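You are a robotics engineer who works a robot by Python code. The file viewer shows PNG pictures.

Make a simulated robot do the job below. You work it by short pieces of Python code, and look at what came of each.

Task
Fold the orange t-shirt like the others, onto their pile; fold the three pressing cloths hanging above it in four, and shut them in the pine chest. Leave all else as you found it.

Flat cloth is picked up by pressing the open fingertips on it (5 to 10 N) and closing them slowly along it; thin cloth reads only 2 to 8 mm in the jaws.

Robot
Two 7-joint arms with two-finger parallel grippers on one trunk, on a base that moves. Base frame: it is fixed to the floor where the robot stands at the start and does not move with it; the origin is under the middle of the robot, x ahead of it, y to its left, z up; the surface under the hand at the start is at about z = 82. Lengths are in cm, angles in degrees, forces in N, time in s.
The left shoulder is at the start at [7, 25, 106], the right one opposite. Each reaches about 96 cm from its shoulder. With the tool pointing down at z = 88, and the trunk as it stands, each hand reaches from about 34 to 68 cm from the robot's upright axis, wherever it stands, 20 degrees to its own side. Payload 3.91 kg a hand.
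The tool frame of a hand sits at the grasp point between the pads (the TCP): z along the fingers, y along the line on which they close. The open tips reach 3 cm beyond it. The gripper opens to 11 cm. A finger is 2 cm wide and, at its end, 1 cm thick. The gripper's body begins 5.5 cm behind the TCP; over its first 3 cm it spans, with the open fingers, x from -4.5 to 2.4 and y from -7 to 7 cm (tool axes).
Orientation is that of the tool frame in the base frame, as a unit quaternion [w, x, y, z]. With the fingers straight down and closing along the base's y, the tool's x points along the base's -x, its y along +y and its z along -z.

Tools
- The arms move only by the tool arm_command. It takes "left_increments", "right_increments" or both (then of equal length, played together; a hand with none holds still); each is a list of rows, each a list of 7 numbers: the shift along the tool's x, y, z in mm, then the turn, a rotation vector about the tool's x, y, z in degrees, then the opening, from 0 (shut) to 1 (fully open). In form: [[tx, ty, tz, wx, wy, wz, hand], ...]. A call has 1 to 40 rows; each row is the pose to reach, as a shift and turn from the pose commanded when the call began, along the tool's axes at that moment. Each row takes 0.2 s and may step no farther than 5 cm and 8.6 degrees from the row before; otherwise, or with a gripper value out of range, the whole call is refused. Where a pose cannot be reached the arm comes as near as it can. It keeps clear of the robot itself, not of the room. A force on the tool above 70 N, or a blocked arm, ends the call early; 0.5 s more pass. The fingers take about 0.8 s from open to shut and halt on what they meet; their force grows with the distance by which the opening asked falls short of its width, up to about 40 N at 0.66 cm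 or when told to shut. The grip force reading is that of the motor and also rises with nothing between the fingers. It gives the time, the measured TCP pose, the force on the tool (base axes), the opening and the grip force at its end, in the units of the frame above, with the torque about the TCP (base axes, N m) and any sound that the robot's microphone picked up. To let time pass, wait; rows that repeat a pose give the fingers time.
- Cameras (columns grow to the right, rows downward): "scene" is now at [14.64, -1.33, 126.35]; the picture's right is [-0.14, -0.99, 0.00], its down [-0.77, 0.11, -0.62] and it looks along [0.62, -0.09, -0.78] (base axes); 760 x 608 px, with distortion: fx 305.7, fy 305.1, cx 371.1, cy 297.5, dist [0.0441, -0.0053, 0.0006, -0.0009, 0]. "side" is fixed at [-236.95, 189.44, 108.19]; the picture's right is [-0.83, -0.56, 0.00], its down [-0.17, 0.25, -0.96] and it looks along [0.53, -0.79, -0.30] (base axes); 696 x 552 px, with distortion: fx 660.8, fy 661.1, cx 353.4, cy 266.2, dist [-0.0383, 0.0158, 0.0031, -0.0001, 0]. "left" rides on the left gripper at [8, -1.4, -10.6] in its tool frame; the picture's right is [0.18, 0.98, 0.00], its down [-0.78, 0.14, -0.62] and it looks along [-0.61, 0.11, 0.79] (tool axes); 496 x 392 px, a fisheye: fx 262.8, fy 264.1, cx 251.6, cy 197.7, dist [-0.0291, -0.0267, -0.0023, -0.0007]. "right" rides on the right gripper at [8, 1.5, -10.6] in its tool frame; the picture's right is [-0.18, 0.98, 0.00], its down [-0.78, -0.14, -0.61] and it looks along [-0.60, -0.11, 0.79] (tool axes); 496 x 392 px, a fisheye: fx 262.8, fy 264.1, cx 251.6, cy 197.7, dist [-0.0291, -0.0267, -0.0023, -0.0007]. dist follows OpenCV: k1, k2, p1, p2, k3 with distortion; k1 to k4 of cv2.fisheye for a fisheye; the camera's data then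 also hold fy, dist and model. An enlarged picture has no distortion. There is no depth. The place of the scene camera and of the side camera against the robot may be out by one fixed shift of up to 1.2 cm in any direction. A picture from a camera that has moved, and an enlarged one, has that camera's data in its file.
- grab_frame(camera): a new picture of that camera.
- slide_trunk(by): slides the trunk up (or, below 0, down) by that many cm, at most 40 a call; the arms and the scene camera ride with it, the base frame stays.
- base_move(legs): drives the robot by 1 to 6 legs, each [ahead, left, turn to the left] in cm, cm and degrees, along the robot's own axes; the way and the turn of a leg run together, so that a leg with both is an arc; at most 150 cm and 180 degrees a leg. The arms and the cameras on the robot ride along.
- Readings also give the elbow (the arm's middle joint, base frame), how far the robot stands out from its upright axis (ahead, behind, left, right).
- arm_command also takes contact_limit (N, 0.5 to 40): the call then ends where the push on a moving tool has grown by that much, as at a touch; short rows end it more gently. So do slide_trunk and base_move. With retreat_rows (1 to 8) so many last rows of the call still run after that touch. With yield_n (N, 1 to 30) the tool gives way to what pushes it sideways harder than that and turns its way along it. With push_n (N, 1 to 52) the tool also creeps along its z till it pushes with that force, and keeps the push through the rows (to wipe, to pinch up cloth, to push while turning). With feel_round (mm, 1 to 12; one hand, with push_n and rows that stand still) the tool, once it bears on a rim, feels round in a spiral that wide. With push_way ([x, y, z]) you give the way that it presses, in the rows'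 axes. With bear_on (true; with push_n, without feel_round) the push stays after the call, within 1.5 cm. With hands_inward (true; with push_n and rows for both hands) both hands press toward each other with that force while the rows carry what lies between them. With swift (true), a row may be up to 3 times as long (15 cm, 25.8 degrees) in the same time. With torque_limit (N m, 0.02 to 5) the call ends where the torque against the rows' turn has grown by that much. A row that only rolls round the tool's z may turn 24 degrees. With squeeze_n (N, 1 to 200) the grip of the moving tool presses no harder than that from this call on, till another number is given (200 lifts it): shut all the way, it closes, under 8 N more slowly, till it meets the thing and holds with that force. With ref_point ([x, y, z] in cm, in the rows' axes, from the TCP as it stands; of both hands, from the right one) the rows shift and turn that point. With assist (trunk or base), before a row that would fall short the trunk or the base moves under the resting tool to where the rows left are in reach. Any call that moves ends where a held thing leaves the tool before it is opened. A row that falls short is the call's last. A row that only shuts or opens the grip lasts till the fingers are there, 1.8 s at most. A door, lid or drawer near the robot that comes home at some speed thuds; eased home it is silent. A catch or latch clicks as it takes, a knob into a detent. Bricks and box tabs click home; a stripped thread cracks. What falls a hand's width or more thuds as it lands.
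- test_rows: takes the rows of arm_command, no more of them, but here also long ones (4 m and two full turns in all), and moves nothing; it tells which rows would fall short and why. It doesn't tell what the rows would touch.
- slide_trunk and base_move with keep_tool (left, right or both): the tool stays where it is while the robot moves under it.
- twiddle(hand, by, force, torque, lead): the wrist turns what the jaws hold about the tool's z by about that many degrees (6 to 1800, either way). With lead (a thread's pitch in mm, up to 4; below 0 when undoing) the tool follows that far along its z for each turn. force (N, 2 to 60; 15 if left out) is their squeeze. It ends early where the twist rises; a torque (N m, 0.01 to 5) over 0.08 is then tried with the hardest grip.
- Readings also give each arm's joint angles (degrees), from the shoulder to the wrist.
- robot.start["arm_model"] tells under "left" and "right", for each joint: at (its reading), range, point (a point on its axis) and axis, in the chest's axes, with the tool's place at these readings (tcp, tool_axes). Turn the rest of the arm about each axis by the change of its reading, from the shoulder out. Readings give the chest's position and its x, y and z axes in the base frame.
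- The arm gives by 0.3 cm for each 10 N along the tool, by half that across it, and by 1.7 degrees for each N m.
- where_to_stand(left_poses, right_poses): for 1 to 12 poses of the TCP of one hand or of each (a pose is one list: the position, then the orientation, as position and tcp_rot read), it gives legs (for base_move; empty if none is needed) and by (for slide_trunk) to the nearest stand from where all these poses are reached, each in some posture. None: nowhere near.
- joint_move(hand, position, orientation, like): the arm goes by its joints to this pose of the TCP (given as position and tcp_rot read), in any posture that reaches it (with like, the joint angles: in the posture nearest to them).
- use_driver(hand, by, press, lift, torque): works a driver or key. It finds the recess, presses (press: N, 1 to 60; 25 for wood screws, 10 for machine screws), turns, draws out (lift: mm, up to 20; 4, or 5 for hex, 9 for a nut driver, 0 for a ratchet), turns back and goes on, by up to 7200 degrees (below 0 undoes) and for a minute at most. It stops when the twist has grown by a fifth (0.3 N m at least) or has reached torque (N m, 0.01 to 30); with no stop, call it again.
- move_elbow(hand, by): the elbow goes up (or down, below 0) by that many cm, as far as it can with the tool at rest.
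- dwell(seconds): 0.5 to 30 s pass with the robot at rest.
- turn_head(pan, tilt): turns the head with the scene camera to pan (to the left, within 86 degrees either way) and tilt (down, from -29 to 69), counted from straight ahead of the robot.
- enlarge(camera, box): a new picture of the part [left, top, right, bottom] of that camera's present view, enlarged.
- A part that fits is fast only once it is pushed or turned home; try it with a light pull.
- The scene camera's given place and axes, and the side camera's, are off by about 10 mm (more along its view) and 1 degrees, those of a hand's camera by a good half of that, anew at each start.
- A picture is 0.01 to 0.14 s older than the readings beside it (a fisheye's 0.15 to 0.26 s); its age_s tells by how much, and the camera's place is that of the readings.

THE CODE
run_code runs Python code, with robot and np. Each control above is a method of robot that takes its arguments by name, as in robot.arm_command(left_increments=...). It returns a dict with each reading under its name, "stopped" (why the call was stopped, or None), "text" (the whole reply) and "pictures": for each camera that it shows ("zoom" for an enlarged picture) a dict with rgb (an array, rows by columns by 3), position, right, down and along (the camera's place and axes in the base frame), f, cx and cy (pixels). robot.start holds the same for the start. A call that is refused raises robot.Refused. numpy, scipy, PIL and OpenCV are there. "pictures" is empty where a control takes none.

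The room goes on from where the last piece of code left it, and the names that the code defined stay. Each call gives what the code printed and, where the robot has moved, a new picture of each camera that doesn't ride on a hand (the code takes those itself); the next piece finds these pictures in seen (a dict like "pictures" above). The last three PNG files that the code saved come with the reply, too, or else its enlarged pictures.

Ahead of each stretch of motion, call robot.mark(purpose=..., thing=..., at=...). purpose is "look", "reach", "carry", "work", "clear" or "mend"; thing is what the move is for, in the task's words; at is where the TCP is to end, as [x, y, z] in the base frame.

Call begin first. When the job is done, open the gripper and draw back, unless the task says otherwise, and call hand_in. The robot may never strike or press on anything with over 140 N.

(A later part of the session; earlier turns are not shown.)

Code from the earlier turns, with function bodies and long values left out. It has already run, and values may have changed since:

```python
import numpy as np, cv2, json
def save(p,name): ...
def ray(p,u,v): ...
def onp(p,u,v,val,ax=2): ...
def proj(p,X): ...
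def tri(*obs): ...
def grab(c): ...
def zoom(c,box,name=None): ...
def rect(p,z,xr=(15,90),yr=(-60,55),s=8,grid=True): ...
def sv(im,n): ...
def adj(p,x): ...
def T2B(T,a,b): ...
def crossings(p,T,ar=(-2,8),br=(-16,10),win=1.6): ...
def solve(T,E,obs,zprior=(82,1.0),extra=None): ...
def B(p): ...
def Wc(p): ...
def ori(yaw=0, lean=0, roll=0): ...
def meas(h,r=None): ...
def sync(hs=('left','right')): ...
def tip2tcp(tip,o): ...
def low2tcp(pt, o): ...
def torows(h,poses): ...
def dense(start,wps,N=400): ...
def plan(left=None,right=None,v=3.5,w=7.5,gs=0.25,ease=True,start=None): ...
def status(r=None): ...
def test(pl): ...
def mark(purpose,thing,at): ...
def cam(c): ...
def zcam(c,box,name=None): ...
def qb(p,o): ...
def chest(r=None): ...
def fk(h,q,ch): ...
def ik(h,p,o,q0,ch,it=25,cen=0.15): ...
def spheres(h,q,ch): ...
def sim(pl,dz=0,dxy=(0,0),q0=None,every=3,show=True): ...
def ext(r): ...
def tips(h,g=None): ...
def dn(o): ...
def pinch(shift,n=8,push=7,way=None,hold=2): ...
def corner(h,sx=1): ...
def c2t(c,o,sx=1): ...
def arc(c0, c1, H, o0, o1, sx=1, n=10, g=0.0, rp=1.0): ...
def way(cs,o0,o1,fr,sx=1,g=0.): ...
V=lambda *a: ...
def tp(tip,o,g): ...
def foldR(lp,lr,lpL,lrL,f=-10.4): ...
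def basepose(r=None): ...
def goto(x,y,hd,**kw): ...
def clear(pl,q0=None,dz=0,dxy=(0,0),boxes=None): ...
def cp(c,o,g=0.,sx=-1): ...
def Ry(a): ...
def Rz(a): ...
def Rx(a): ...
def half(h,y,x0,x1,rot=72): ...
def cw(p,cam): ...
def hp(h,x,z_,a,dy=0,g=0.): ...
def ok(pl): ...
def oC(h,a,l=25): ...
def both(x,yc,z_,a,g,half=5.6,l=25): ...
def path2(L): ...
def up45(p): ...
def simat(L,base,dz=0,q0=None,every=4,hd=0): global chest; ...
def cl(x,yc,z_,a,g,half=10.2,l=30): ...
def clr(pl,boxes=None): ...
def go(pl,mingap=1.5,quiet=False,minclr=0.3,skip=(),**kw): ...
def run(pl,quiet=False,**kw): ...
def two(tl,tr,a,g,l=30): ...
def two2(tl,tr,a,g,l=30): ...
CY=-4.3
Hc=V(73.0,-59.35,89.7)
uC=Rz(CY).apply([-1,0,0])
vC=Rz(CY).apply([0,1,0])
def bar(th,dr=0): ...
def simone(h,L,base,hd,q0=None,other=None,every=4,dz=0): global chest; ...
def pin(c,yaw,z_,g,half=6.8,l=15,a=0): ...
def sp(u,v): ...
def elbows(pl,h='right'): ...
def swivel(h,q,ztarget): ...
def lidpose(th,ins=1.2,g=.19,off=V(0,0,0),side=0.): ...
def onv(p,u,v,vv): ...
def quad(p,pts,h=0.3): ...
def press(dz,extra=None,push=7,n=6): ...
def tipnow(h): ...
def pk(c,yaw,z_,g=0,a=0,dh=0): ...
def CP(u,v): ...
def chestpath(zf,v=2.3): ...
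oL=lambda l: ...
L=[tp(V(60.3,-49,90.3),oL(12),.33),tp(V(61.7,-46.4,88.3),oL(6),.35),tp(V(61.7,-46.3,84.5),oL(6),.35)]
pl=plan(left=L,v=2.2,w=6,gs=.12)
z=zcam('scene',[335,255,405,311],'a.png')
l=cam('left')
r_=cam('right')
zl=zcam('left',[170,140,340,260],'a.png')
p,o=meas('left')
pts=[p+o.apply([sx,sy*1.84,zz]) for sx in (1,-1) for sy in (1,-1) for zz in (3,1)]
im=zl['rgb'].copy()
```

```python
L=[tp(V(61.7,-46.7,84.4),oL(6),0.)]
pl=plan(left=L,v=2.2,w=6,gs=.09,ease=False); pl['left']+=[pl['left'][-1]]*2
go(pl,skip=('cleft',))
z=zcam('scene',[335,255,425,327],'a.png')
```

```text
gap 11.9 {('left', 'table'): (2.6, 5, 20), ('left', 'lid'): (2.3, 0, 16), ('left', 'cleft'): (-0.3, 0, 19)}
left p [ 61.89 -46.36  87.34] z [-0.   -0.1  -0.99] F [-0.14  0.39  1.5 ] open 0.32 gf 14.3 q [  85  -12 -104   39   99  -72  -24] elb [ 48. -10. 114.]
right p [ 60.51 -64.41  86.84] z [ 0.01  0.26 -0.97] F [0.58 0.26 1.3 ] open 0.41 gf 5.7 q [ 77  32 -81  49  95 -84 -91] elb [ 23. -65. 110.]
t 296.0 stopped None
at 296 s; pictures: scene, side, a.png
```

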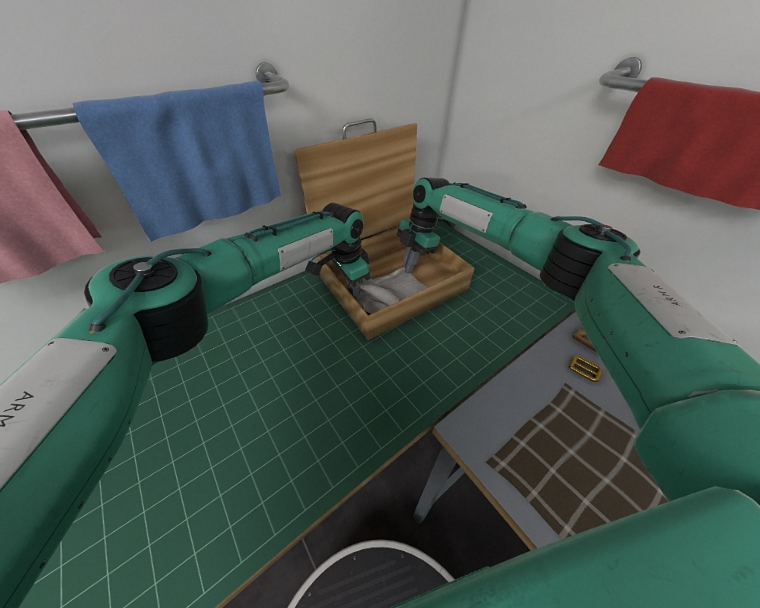

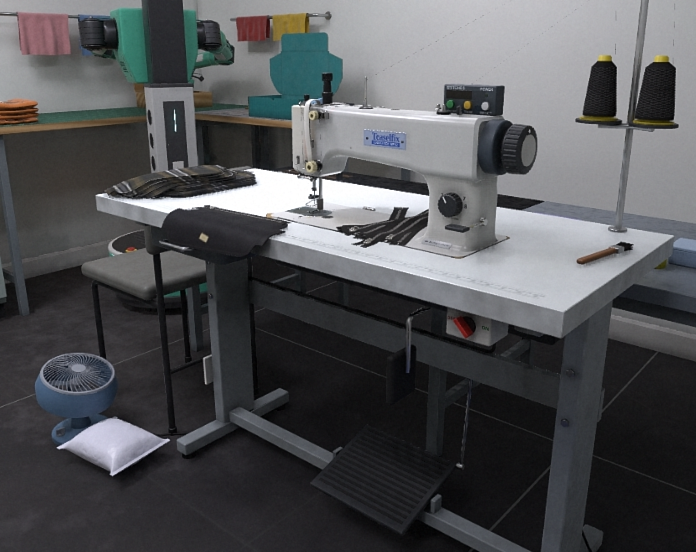

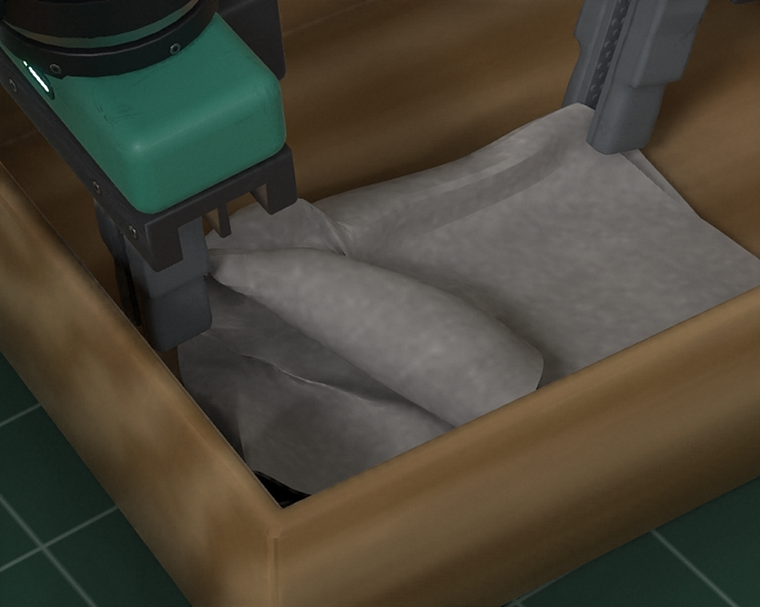

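```python
oR=lambda l:Rz(CY)*oC('right',0,l)
def ck(u,v,z_,half,g=0.,ll=12,lr=15,dz=0.):
    return {'left':tp(V(*CP(u,v+half),z_+dz),oL(ll),g),'right':tp(V(*CP(u,v-half),z_-dz),oR(lr),g)}
print([(h,(tipnow(h)-Hc)@uC,(tipnow(h)-Hc)@vC) for h in ('left','right')])
pl=plan(**path2([ck(13.5,2.6,88,8.9,ll=8),ck(16.5,1.2,93,9.1),ck(18.5,0.5,97,9.2)]),v=2.2,w=6)
mark('mend','white pressing cloth',pl['right'][-1][0])
go(pl,skip=('cleft',))
z=zcam('scene',[335,225,455,321],'a.png')
l=cam('left'); r_=cam('right'); sv(np.hstack([l['rgb'],r_['rgb']]),'b.png')
```

```text
[('left', np.float64(12.042649529720906), np.float64(11.810368616744546)), ('right', np.float64(12.101091126497643), np.float64(-5.214614037089219))]
gap 12.1 {('left', 'table'): (3.2, 0, 20), ('left', 'lid'): (2.4, 0, 16), ('left', 'cleft'): (-0.0, 0, 19), ('right', 'table'): (3.1, 0, 20), ('right', 'lid'): (3.9, 0, 17), ('right', 'cright'): (3.4, 0, 18)}
left p [ 55.36 -47.65  99.79] z [-0.01 -0.21 -0.98] F [ 0.   -1.91 -0.5 ] open 0.32 gf 15.1 q [  97   -6 -101   61  103  -72  -10] elb [ 50.  -7. 122.]
right p [ 54.17 -67.52  99.52] z [ 0.01  0.26 -0.97] F [0.91 1.81 0.3 ] open 0.41 gf 5.2 q [ 84  45 -78  66  97 -94 -84] elb [ 17. -70. 115.]
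t 298.2 stopped None
at 299 s; pictures: scene, side, a.png, b.png
```

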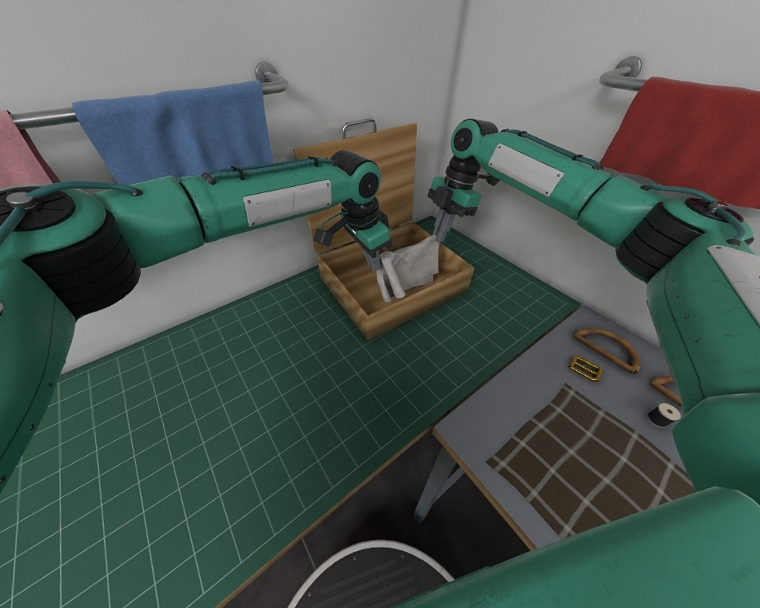

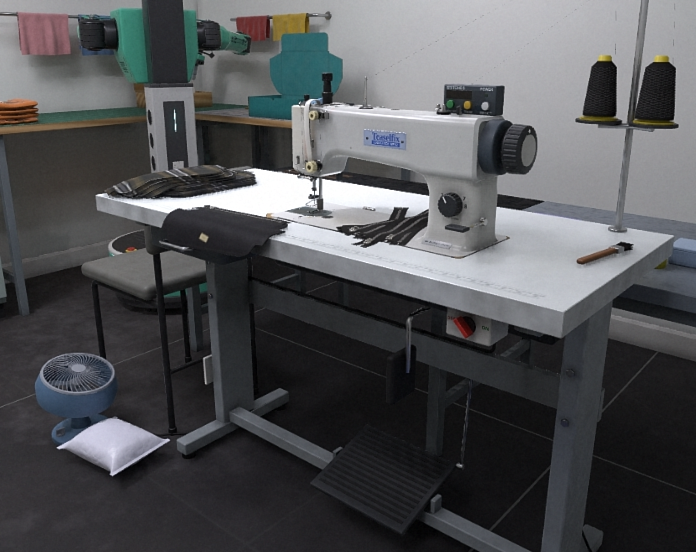

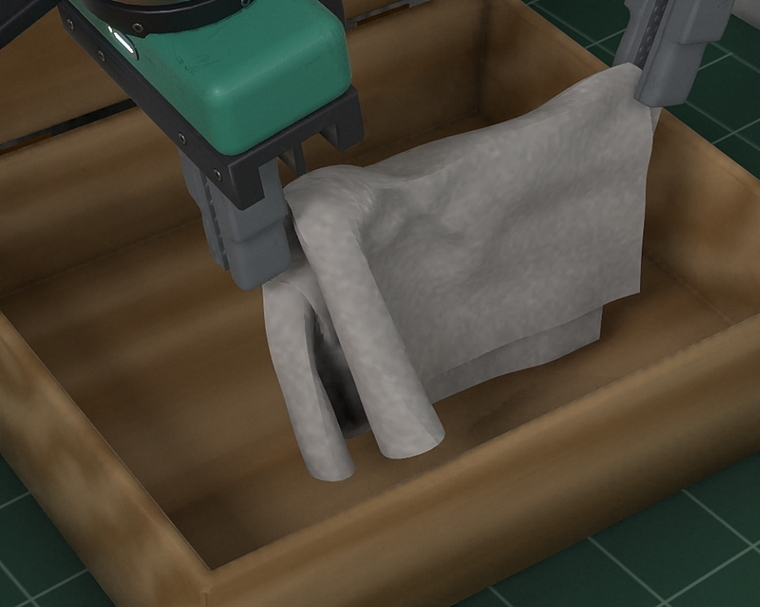

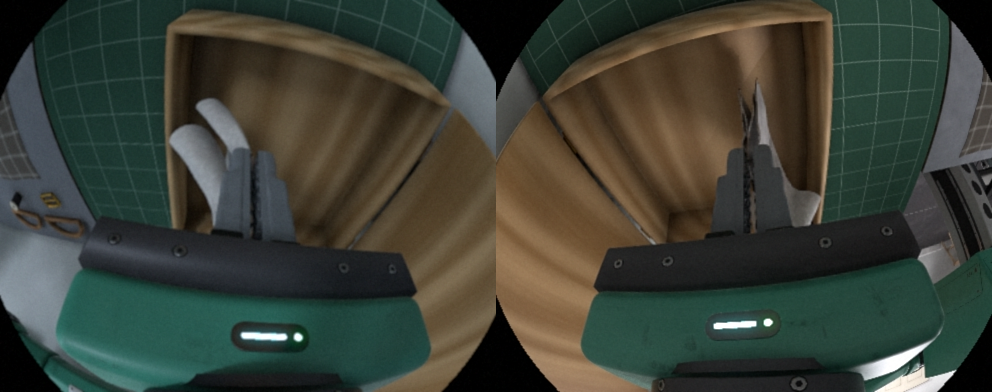

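```python
zl=zcam('left',[140,70,310,240],'a.png')
zr=zcam('right',[200,60,370,230],'b.png')
```

```text
at 300 s; pictures: a.png, b.png
```

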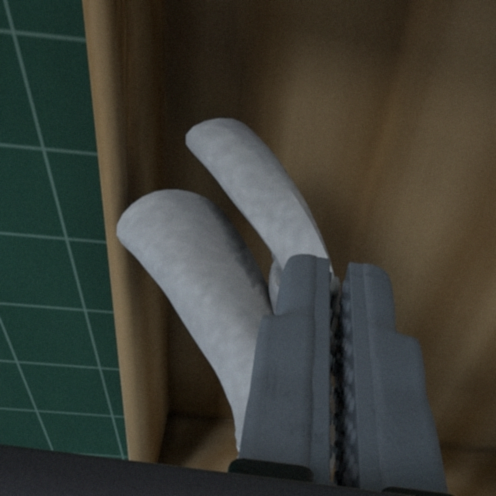

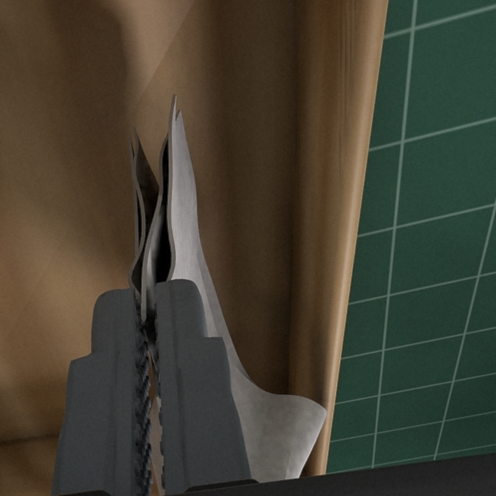

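```python
print('top tube',tri((z,425,452),(zl,130,210)),tri((z,443,437),(zl,118,230),(zr,327,410)))
print('top tube b',tri((z,385,457),(zl,185,192)))
print('low tube',tri((z,345,477),(zl,195,128)),tri((z,315,477),(zl,235,120)))
print('right corners',tri((z,640,293),(zr,175,97)),tri((z,600,340),(zr,135,128)))
print(tipnow('left'),tipnow('right'))
for uv in [(640,293),(600,340),(603,303),(430,372),(350,437),(330,170),(400,160),(520,118),(625,65),(290,190),(265,285)]: print(uv,onp(z,*uv,54.3,0))
```

```text
top tube (array([ 48.63, -51.24,  90.1 ]), [0.01, 0.01]) (array([ 48.37, -51.94,  90.45]), [0.17, 0.16, 0.11])
top tube b (array([ 50.26, -50.94,  88.88]), [0.16, 0.16])
low tube (array([ 50.6 , -49.1 ,  88.38]), [0.1, 0.1]) (array([ 51.85, -48.85,  87.67]), [0.07, 0.07])
right corners (array([ 52.6 , -66.93,  86.76]), [0.2, 0.2]) (array([ 53.79, -65.37,  84.54]), [0.47, 0.47])
[ 55.34 -48.27  96.85] [ 54.21 -66.74  96.62]
(640, 293) [ 54.3  -68.76  84.77]
(600, 340) [ 54.3  -66.65  83.14]
(603, 303) [ 54.3  -66.43  85.4 ]
(430, 372) [ 54.3  -56.59  86.84]
(350, 437) [ 54.3  -52.53  85.56]
(330, 170) [ 54.3  -50.99  99.48]
(400, 160) [ 54.3  -54.19  98.47]
(520, 118) [ 54.3  -59.99  97.78]
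(625, 65) [ 54.3  -65.33  97.93]
(290, 190) [ 54.3  -49.26  99.42]
(265, 285) [ 54.3  -48.22  95.71]
at 300 s; pictures: none, as the robot has not moved
```

```python
def ck(u,v,z_,half,g=0.,ll=12,lr=15,dz=0.,al=0,ar=0):
    return {'left':tp(V(*CP(u,v+half),z_+dz),Rz(CY)*oC('left',al,ll),g),'right':tp(V(*CP(u,v-half),z_-dz),Rz(CY)*oC('right',ar,lr),g)}
pl=plan(**path2([ck(18.5,0.3,95.6,9.3,ll=-8,lr=20,al=12,ar=0,dz=-0.2)]),v=2.2,w=6)
print(test(pl))
go(pl,skip=('cleft',),mingap=1.0)
z=zcam('scene',[335,225,455,321],'a.png')
l=cam('left'); r_=cam('right'); sv(np.hstack([l['rgb'],r_['rgb']]),'b.png')
```

```text
6 every row is in reach
None
gap 11.7 {('right', 'redcloths'): (3.8, 5, 11)}
left p [ 54.68 -48.8   98.21] z [ 0.22  0.12 -0.97] F [-0.32 -2.65 -0.3 ] open 0.32 gf 14.0 q [  99  -19 -109   48   97  -86   -8] elb [ 44. -15. 123.]
right p [ 54.1  -68.06  98.19] z [ 0.02  0.34 -0.94] F [1.2  2.94 0.  ] open 0.41 gf 4.8 q [ 82  45 -76  62 100 -94 -88] elb [ 17. -70. 114.]
t 301.6 stopped None
at 302 s; pictures: scene, side, a.png, b.png
```

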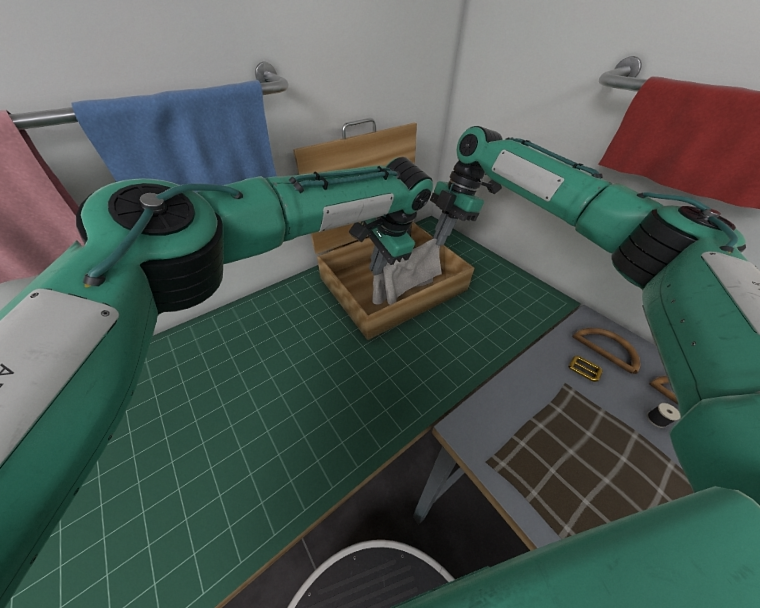

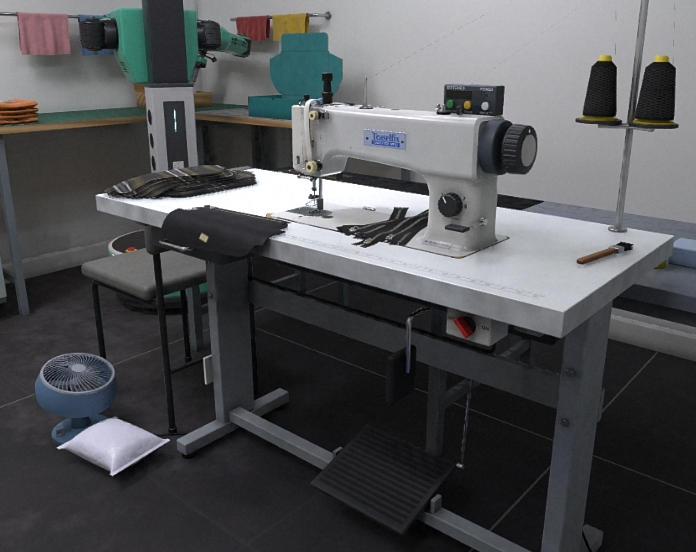

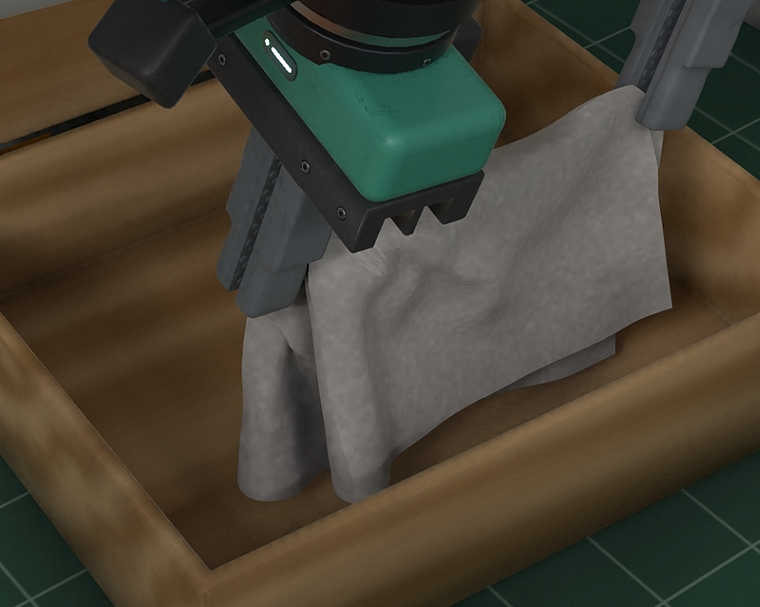

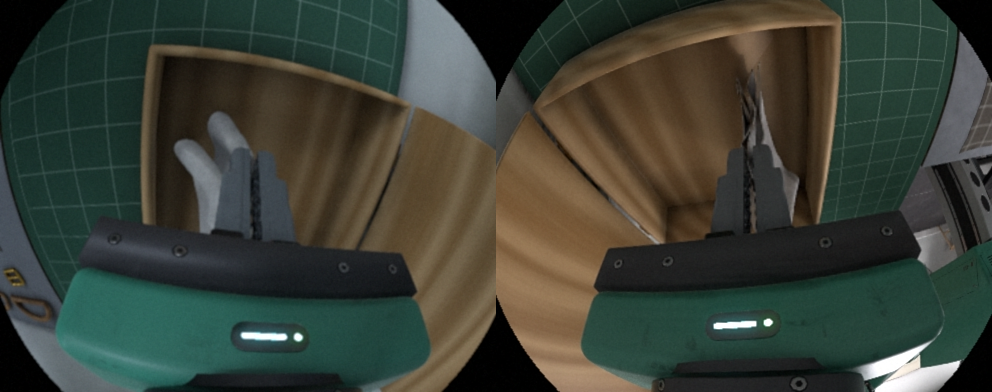

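```python
def ck(u,v,z_,half,g=0.,ll=12,lr=15,dz=0.,al=0,ar=0,yl=0):
    return {'left':tp(V(*CP(u,v+half),z_+dz),Rz(CY+yl)*oC('left',al,ll),g),'right':tp(V(*CP(u,v-half),z_-dz),Rz(CY)*oC('right',ar,lr),g)}
k=dict(ll=-8,lr=18,al=12)
pl=plan(**path2([ck(20.2,0.0,95.7,9.25,dz=-0.2,**k),ck(18.2,0,93.4,9.25,**k),ck(15,0,90.4,9.25,ar=4,yl=-3,**k),ck(12,0,87.3,9.25,ar=7,yl=-6,dz=.2,**k),ck(9.5,0,84.6,9.25,ar=8,yl=-8,dz=.3,**k)]),v=1.6,w=6)
test(pl)
mark('carry','white pressing cloth',pl['right'][-1][0])
go(pl,mingap=1.0)
z=zcam('scene',[330,225,450,321],'a.png')
l=cam('left'); r_=cam('right'); sv(np.hstack([l['rgb'],r_['rgb']]),'b.png')
```

```text
13 left hand would fall short: row 9, 10, 11, 12, 13 (row 9: joint 2 at its end (1 is at the shoulder); short by 0.3 cm and 0.0 degrees; no clear posture reaches the last pose from here; it does with the base 10.0 cm ahead and 0.0 to the left; it does with the tool turned by [-26.0, -14.0, -7.0] degrees about the base axes; with assist the robot looks for a place from which the rows are in reach)
Traceback (most recent call last):
  File "code114", line 8, in <module>
    go(pl,mingap=1.0)
    ~~^^^^^^^^^^^^^^^
  File "code66", line 9, in go
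    ok(pl)
    ~~^^^^
  File "code45", line 6, in ok
    if 'every row is in reach' not in t: raise Exception(t)
                                         ^^^^^^^^^^^^^^^^^^
Exception: left hand would fall short: row 9, 10, 11, 12, 13 (row 9: joint 2 at its end (1 is at the shoulder); short by 0.3 cm and 0.0 degrees; no clear posture reaches the last pose from here; it does with the base 10.0 cm ahead and 0.0 to the left; it does with the tool turned by [-26.0, -14.0, -7.0] degrees about the base axes; with assist the robot looks for a place from which the rows are in reach)
at 303 s; pictures: scene, side
```

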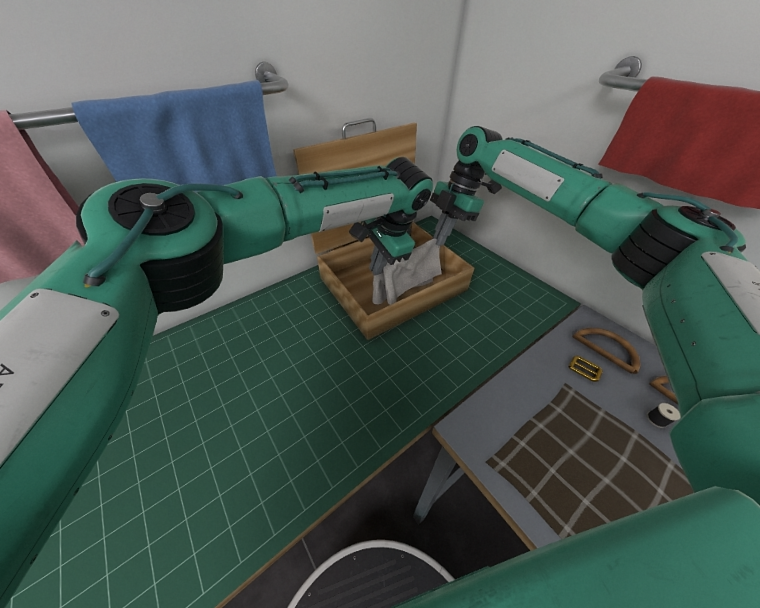

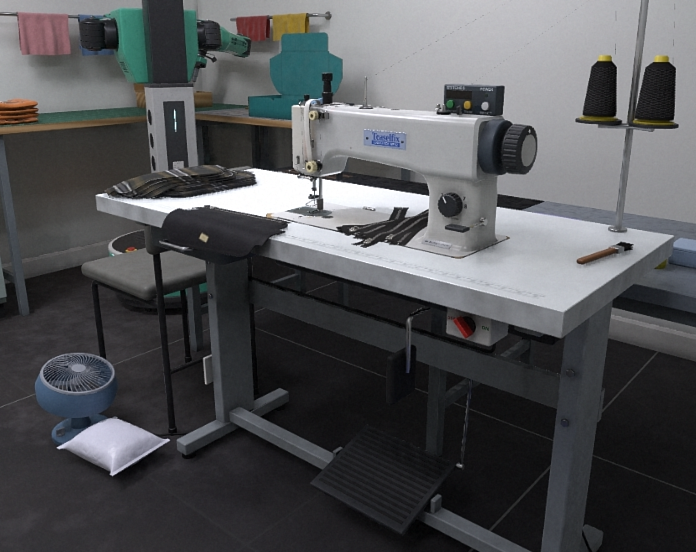

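```python
def lay2(le,ue,ve,ae):
    return plan(**path2([ck(20.2,0.4,95.7,9.25,dz=-0.2,ll=-8,lr=18,al=12),ck(18.2,ve*.6,93.4,9.25,ll=-8,lr=18,al=12),ck(15.3,ve,90.4,9.25,ar=4,yl=-4,ll=-6,lr=18,al=12),ck(12.6,ve,87.3,9.25,ar=7,yl=-8,dz=.2,ll=(le-6)/2,lr=17,al=ae),ck(ue,ve,84.6,9.25,ar=8,yl=-12,dz=.3,ll=le,lr=15,al=ae)]),v=1.6,w=6)
for a_ in [(2,10,.7,12),(5,10,.7,12),(8,10,.7,12)]:
    pl=lay2(*a_); print(a_); test(pl); print(clr(pl))
```

```text
(2, 10, 0.7, 12)
13 every row is in reach
{('left', 'cfront'): (5.7, 'row', 9, 'sph', 17), ('left', 'cleft'): (2.0, 'row', 12, 'sph', 19), ('left', 'table'): (3.1, 'row', 12, 'sph', 20), ('left', 'lid'): (2.9, 'row', 12, 'sph', 16), ('right', 'redcloths'): (3.9, 'row', 0, 'sph', 11), ('right', 'cfront'): (5.1, 'row', 10, 'sph', 16), ('right', 'cright'): (2.0, 'row', 11, 'sph', 19), ('right', 'lid'): (3.3, 'row', 12, 'sph', 17), ('right', 'table'): (2.4, 'row', 12, 'sph', 20)}
(5, 10, 0.7, 12)
13 every row is in reach
{('left', 'cfront'): (5.8, 'row', 9, 'sph', 17), ('left', 'cleft'): (1.8, 'row', 12, 'sph', 19), ('left', 'table'): (3.1, 'row', 12, 'sph', 20), ('left', 'lid'): (2.7, 'row', 12, 'sph', 16), ('right', 'redcloths'): (3.9, 'row', 0, 'sph', 11), ('right', 'cfront'): (5.1, 'row', 10, 'sph', 16), ('right', 'cright'): (2.0, 'row', 11, 'sph', 19), ('right', 'lid'): (3.3, 'row', 12, 'sph', 17), ('right', 'table'): (2.4, 'row', 12, 'sph', 20)}
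(8, 10, 0.7, 12)
13 every row is in reach
{('left', 'cfront'): (5.9, 'row', 9, 'sph', 17), ('left', 'cleft'): (1.5, 'row', 12, 'sph', 19), ('left', 'table'): (3.1, 'row', 12, 'sph', 20), ('left', 'lid'): (2.6, 'row', 12, 'sph', 16), ('right', 'redcloths'): (3.9, 'row', 0, 'sph', 11), ('right', 'cfront'): (5.1, 'row', 10, 'sph', 16), ('right', 'cright'): (2.0, 'row', 11, 'sph', 19), ('right', 'lid'): (3.3, 'row', 12, 'sph', 17), ('right', 'table'): (2.4, 'row', 12, 'sph', 20)}
at 303 s; pictures: scene, side
```

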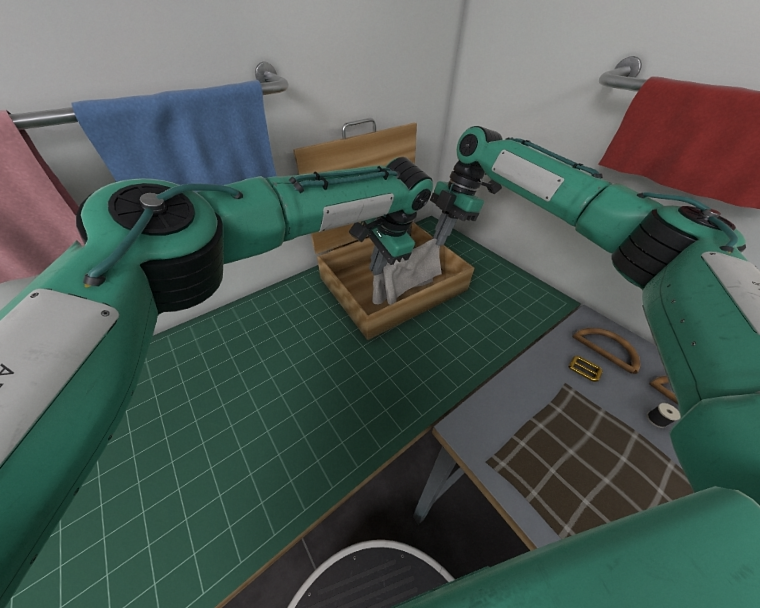

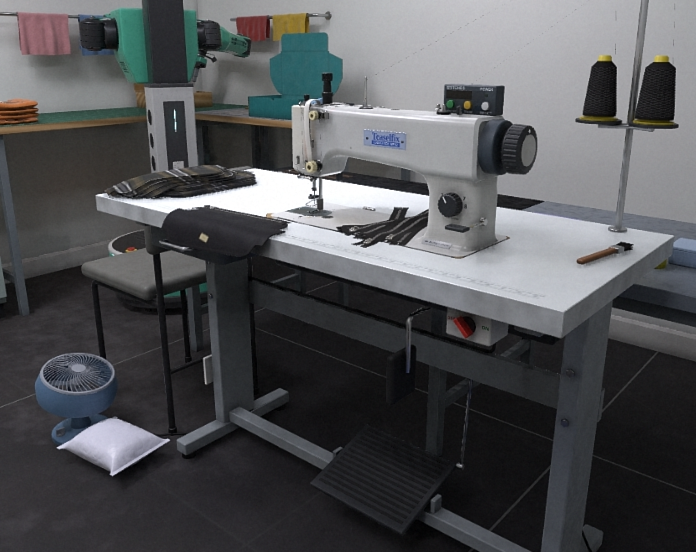

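```python
pl=lay2(3,10,.5,12)
mark('carry','white pressing cloth',pl['right'][-1][0])
go(pl,mingap=1.0)
z=zcam('scene',[330,225,450,321],'a.png')
l=cam('left'); r_=cam('right'); sv(np.hstack([l['rgb'],r_['rgb']]),'b.png')
```

```text
gap 11.3 {('left', 'cleft'): (2.1, 12, 19), ('left', 'table'): (3.1, 12, 20), ('left', 'lid'): (2.8, 12, 16), ('right', 'redcloths'): (3.9, 0, 11), ('right', 'cright'): (1.8, 11, 19), ('right', 'lid'): (3.3, 12, 17), ('right', 'table'): (2.4, 12, 20)}
left p [ 63.33 -48.54  87.7 ] z [ 0.19 -0.11 -0.98] F [-0.41 -2.76 -0.5 ] open 0.32 gf 14.4 q [  87  -15 -110   39   94  -66  -31] elb [ 47. -12. 115.]
right p [ 62.2  -68.23  86.76] z [ 0.15  0.25 -0.96] F [0.31 2.75 1.2 ] open 0.41 gf 5.3 q [ 75  32 -77  44  94 -78 -98] elb [ 23. -65. 109.]
t 305.6 stopped None
at 306 s; pictures: scene, side, a.png, b.png
```

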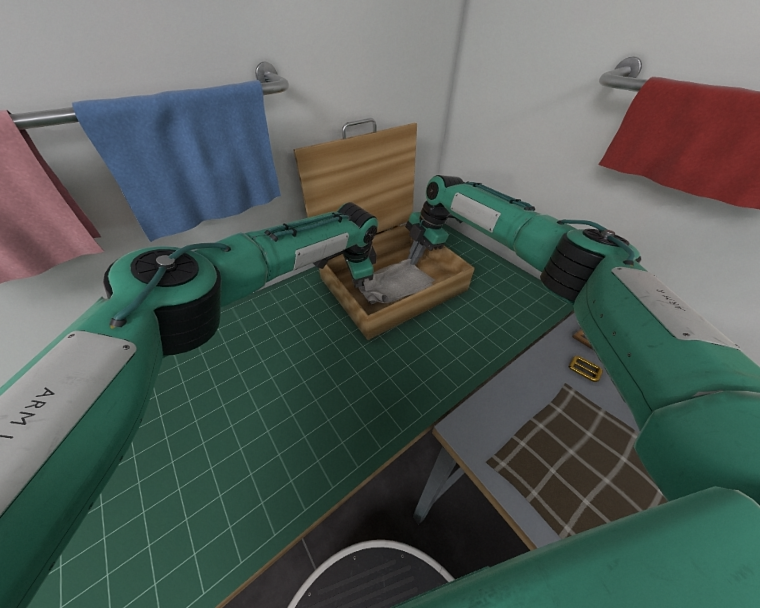

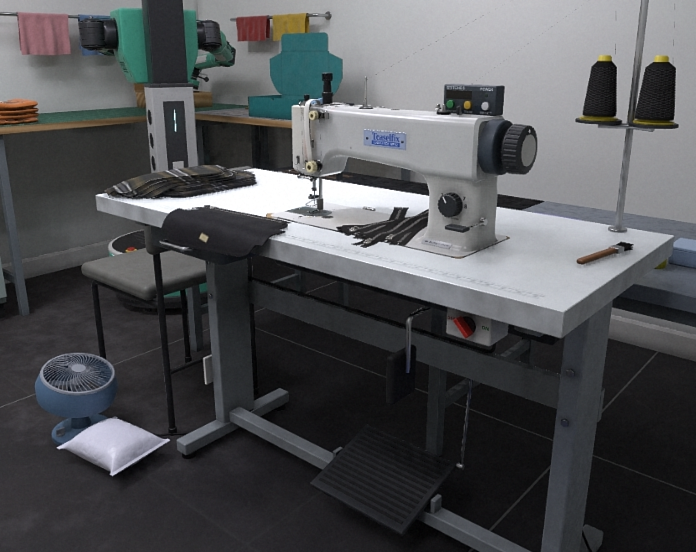

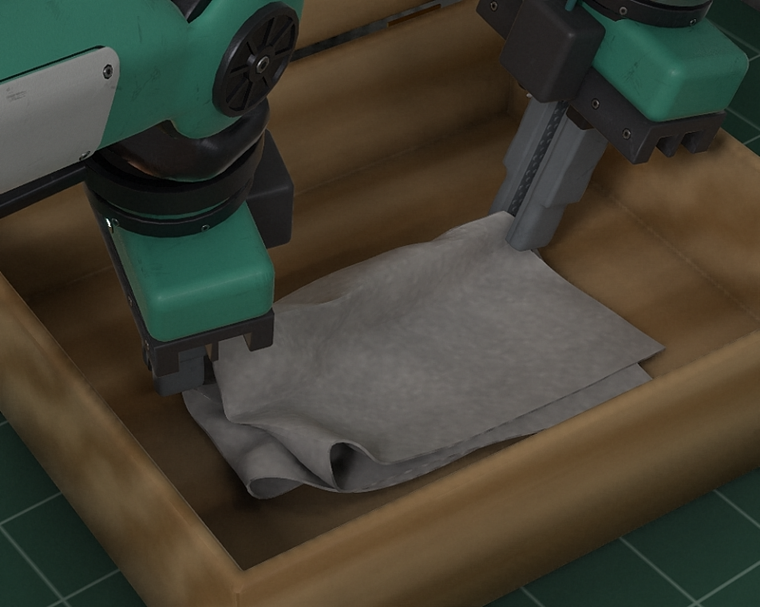

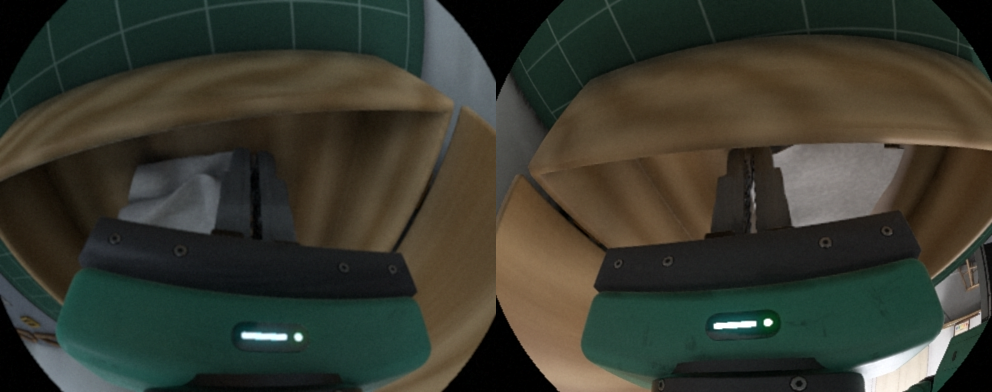

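```python
k=dict(ar=8,yl=-12,dz=.3,ll=3,lr=15,al=12)
pl=plan(**path2([ck(9.0,.5,84.65,9.2,g=.14,**k),ck(8.7,.5,85.5,9.6,g=.2,**k),ck(8.9,.5,88,9.9,g=.2,**k),ck(11.5,.5,92.5,9.9,g=.2,ar=8,yl=-6,dz=.3,ll=12,lr=15,al=12)]),v=1.8,w=6,gs=.08)
mark('clear','white pressing cloth',pl['right'][-1][0])
go(pl,mingap=1.0)
z=zcam('scene',[330,225,450,321],'a.png')
l=cam('left'); r_=cam('right'); sv(np.hstack([l['rgb'],r_['rgb']]),'b.png')
sv(np.hstack([rect(l,83.6,xr=(46,72),yr=(-74,-42),s=15),rect(z,83.6,xr=(46,72),yr=(-74,-42),s=15)]),'c.png')
```

```text
gap 12.5 {('left', 'table'): (3.1, 1, 20), ('left', 'lid'): (1.5, 3, 16), ('left', 'cleft'): (2.2, 3, 19), ('right', 'table'): (2.4, 0, 20), ('right', 'lid'): (2.1, 3, 17), ('right', 'cright'): (1.4, 3, 19)}
left p [ 61.86 -47.33  95.55] z [ 0.17 -0.24 -0.96] F [-0.16 -0.42 -0.3 ] open 2.23 gf 0.0 q [  95   -6 -106   57   96  -63  -19] elb [ 50.  -7. 121.]
right p [ 60.63 -68.61  94.73] z [ 0.14  0.25 -0.96] F [0.58 0.26 0.2 ] open 2.17 gf 0.0 q [ 81  37 -77  52  95 -84 -93] elb [ 21. -67. 113.]
t 308.5 stopped None
at 309 s; pictures: scene, side, a.png, b.png, c.png
```

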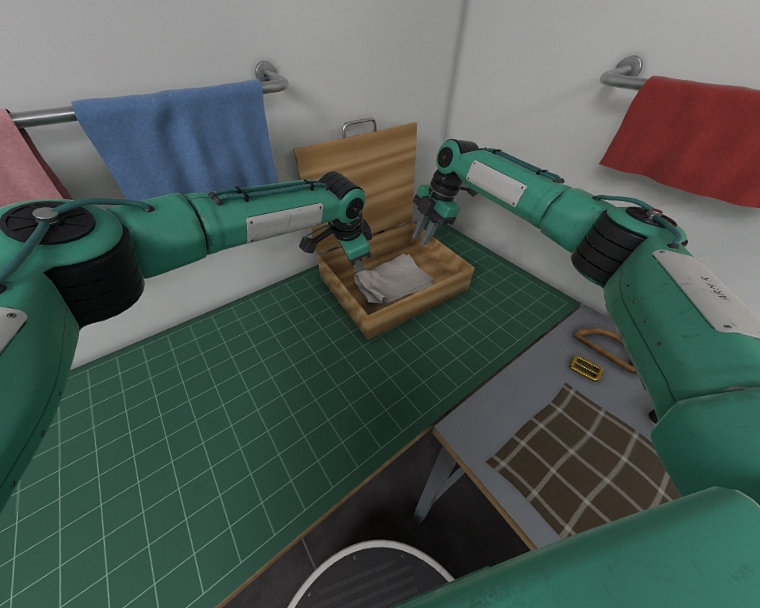

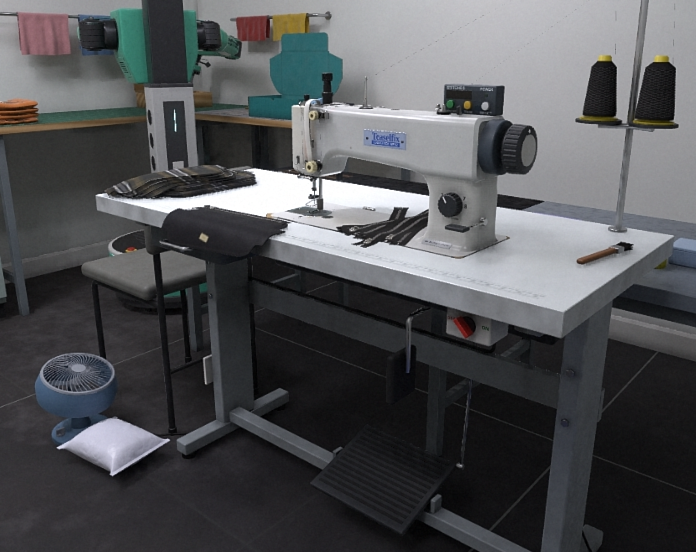

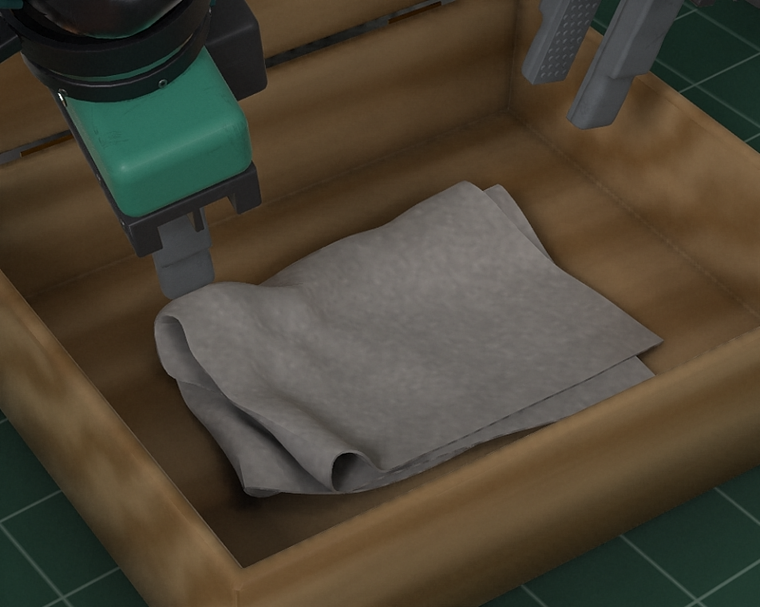

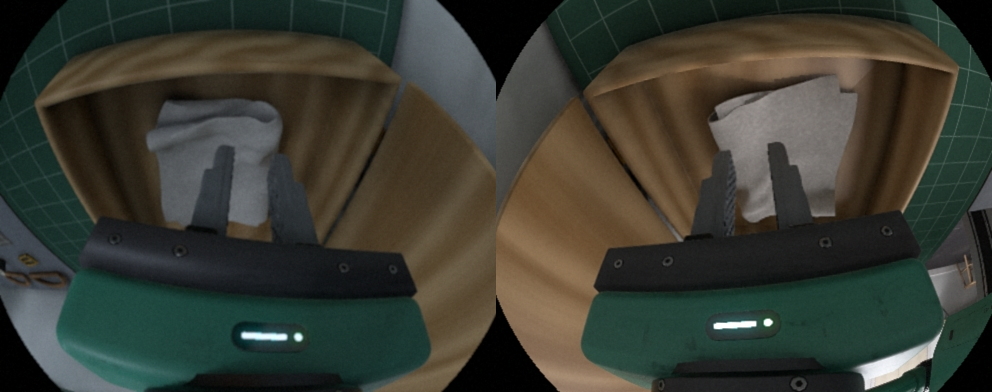

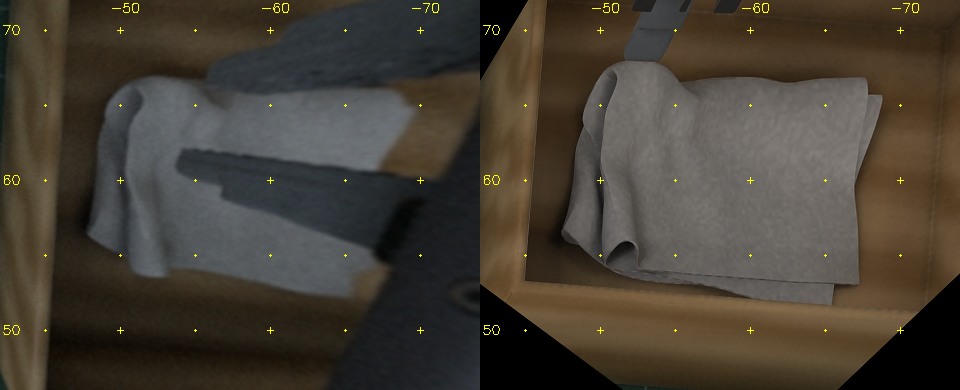

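```python
zl=zcam('left',[130,80,300,250],'a.png')
zr=zcam('right',[200,60,370,230],'b.png')
```

```text
at 309 s; pictures: a.png, b.png
```

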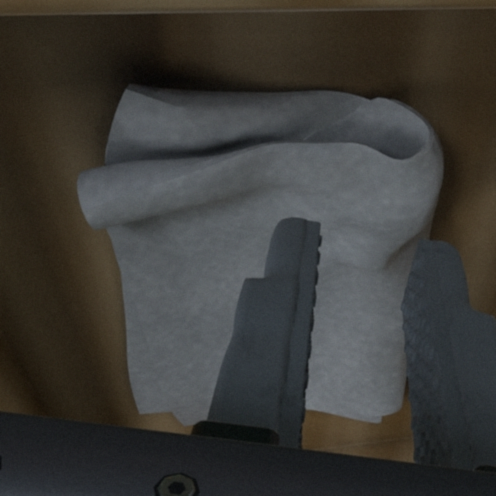

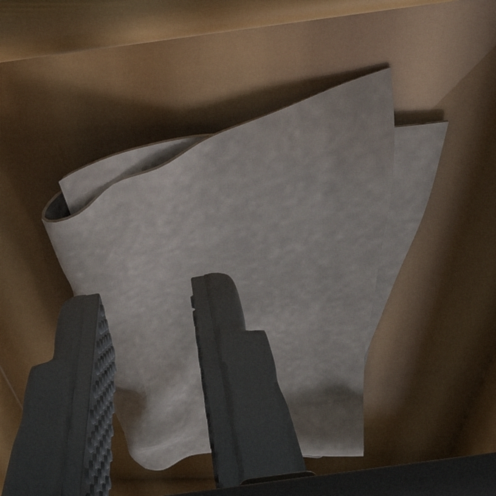

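```python
print('bump',tri((z,178,319),(zl,385,155)),tri((z,165,320),(zl,412,157)))
print('top tube',tri((z,343,453),(zl,78,185)))
print('low tube',tri((z,245,490),(zl,128,86)))
print('top corner',tri((z,662,342),(zr,388,68)))
print('ridge R',tri((z,465,181),(zr,45,218)),tri((z,498,185),(zr,60,181)))
```

```text
bump (array([ 64.15, -49.44,  86.32]), [0.04, 0.04]) (array([ 65.06, -49.58,  85.88]), [0.26, 0.26])
top tube (array([ 54.38, -50.38,  85.43]), [0.32, 0.32])
low tube (array([ 56.52, -47.53,  83.83]), [0.18, 0.18])
top corner (array([ 53.89, -68.16,  82.42]), [0.03, 0.03])
ridge R (array([ 65.58, -66.51,  84.87]), [0.02, 0.02]) (array([ 64.61, -67.71,  84.68]), [0.02, 0.02])
at 309 s; pictures: none, as the robot has not moved
```

```python
print(basepose())
mark('reach','pink pressing cloth',V(62.6,-38,95))
goto(-15,-4,0)
status()
s=cam('scene'); sv(s['rgb'],'a.png')
```

```text
[ -0.05  -8.66 -19.84]
trunk travel left (down, up): [-61.2, 32.8]
robot x, y, heading: [-15.25, -3.01, -6.5]
chest position: [-14.73, -2.92, 117.63]
head pan, tilt: [-15.1, 45.0]
base W [-14.85  -4.6   -0.44]
left p [ 56.46 -19.4   95.52] z [ 0.24 -0.17 -0.96] F [-0.17 -0.32 -0.5 ] open 2.23 gf 0.0 q [  95   -6 -107   57   96  -63  -19] elb [ 32.  15. 121.]
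right p [ 62.5  -39.85  94.7 ] z [ 0.05  0.28 -0.96] F [0.66 0.37 0.1 ] open 2.17 gf 0.1 q [ 81  37 -77  52  95 -84 -93] elb [ 25. -52. 113.]
t 310.6 stopped None
at 311 s; pictures: scene, side, a.png
```

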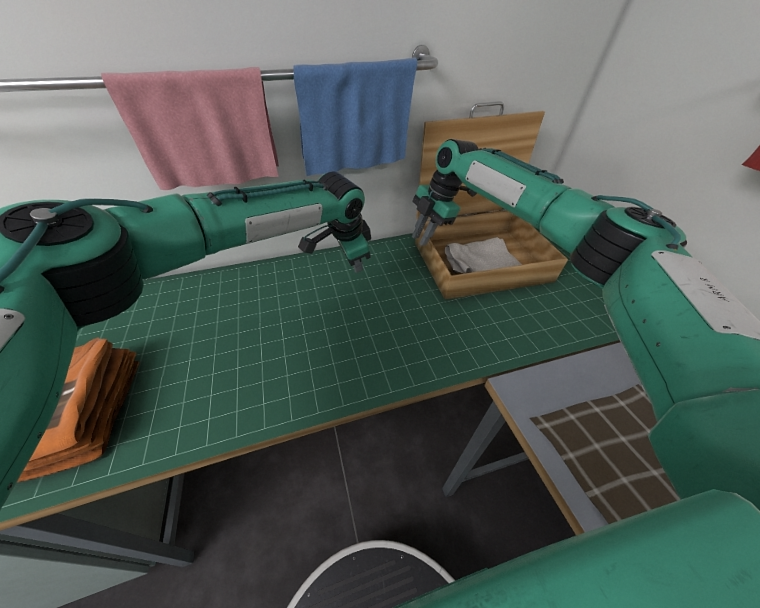

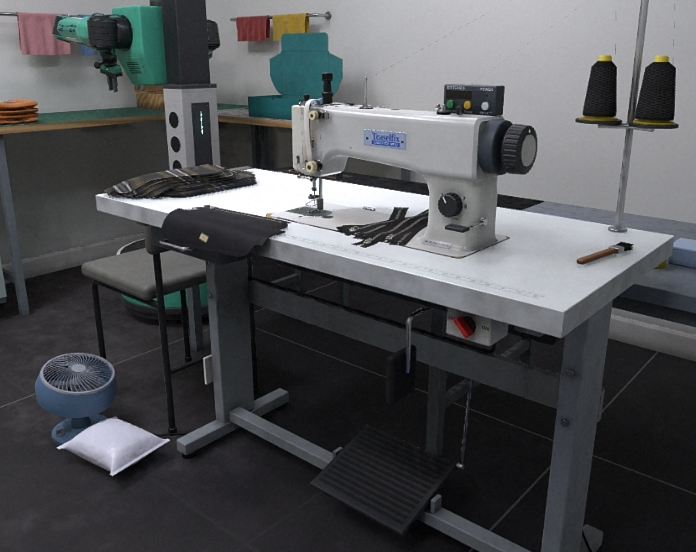

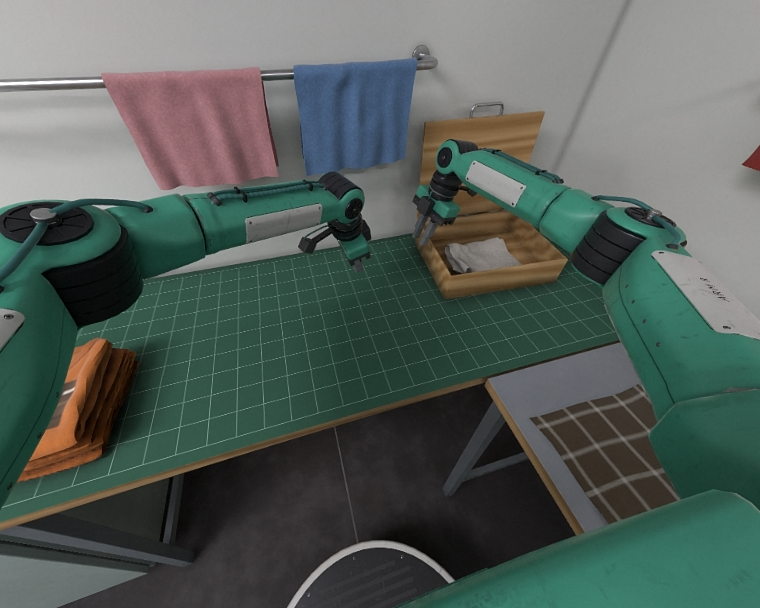

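```python
zp=zcam('scene',[95,50,295,210],'a.png')
print(proj(zp,[[71.2,17.35,109.6],[69.8,-6.3,110.2]]))
yc=5.5
W1=cl(52,-10,99,50,.3,half=10,l=22); W2=cl(56,yc-2,104,100,.4,half=9.8); W3=cl(67.5,yc,106.8,133,.4,half=9.7)
pl=plan(**path2([W1,W2,W3]),v=4,w=8)
test(pl); sim(pl,every=4); print(clr(pl))
```

```text
[[245.59 526.48]
 [684.63 469.81]]
19 every row is in reach
0 err 0.0 gap 15.9 tab 16.9 xhi 65 [ 92  -2 -99  61  86 -66 -17] [ 80  39 -78  58  95 -81 -90]
4 err 0.0 gap 17.7 tab 17.7 xhi 56 [  93   23 -100   99   58  -59   -4] [ 75  53 -76 102  75 -58 -55]
8 err 0.0 gap 18.2 tab 15.9 xhi 49 [ 84  46 -96 117  19 -47  -3] [ 66  47 -73 117  25 -49 -22]
12 err 0.0 gap 18.2 tab 8.5 xhi 48 [ 60  56 -76 112 -35 -27  14] [ 52  34 -67 109 -21 -37 -14]
16 err 0.0 gap 17.9 tab 3.9 xhi 20 [  53   43  -65   83 -115  -35   69] [  48   19  -56   79 -110  -25   45]
18 err 0.0 gap 17.9 tab 7.1 xhi 29 [  60   37  -74   68 -119  -48   75] [  58   17  -69   64 -116  -41   58]
{'err': 0.0, 'gap': 15.9, 'table': -1.7, 'xmax': 65.6}
{('left', 'pile'): (-0.7, 'row', 18, 'sph', 13), ('left', 'table'): (7.0, 'row', 18, 'sph', 14), ('right', 'lid'): (4.6, 'row', 0, 'sph', 17), ('right', 'cleft'): (3.4, 'row', 0, 'sph', 20), ('right', 'table'): (2.2, 'row', 15, 'sph', 7), ('right', 'side'): (-1.9, 'row', 15, 'sph', 5)}
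at 311 s; pictures: scene, side, a.png
```

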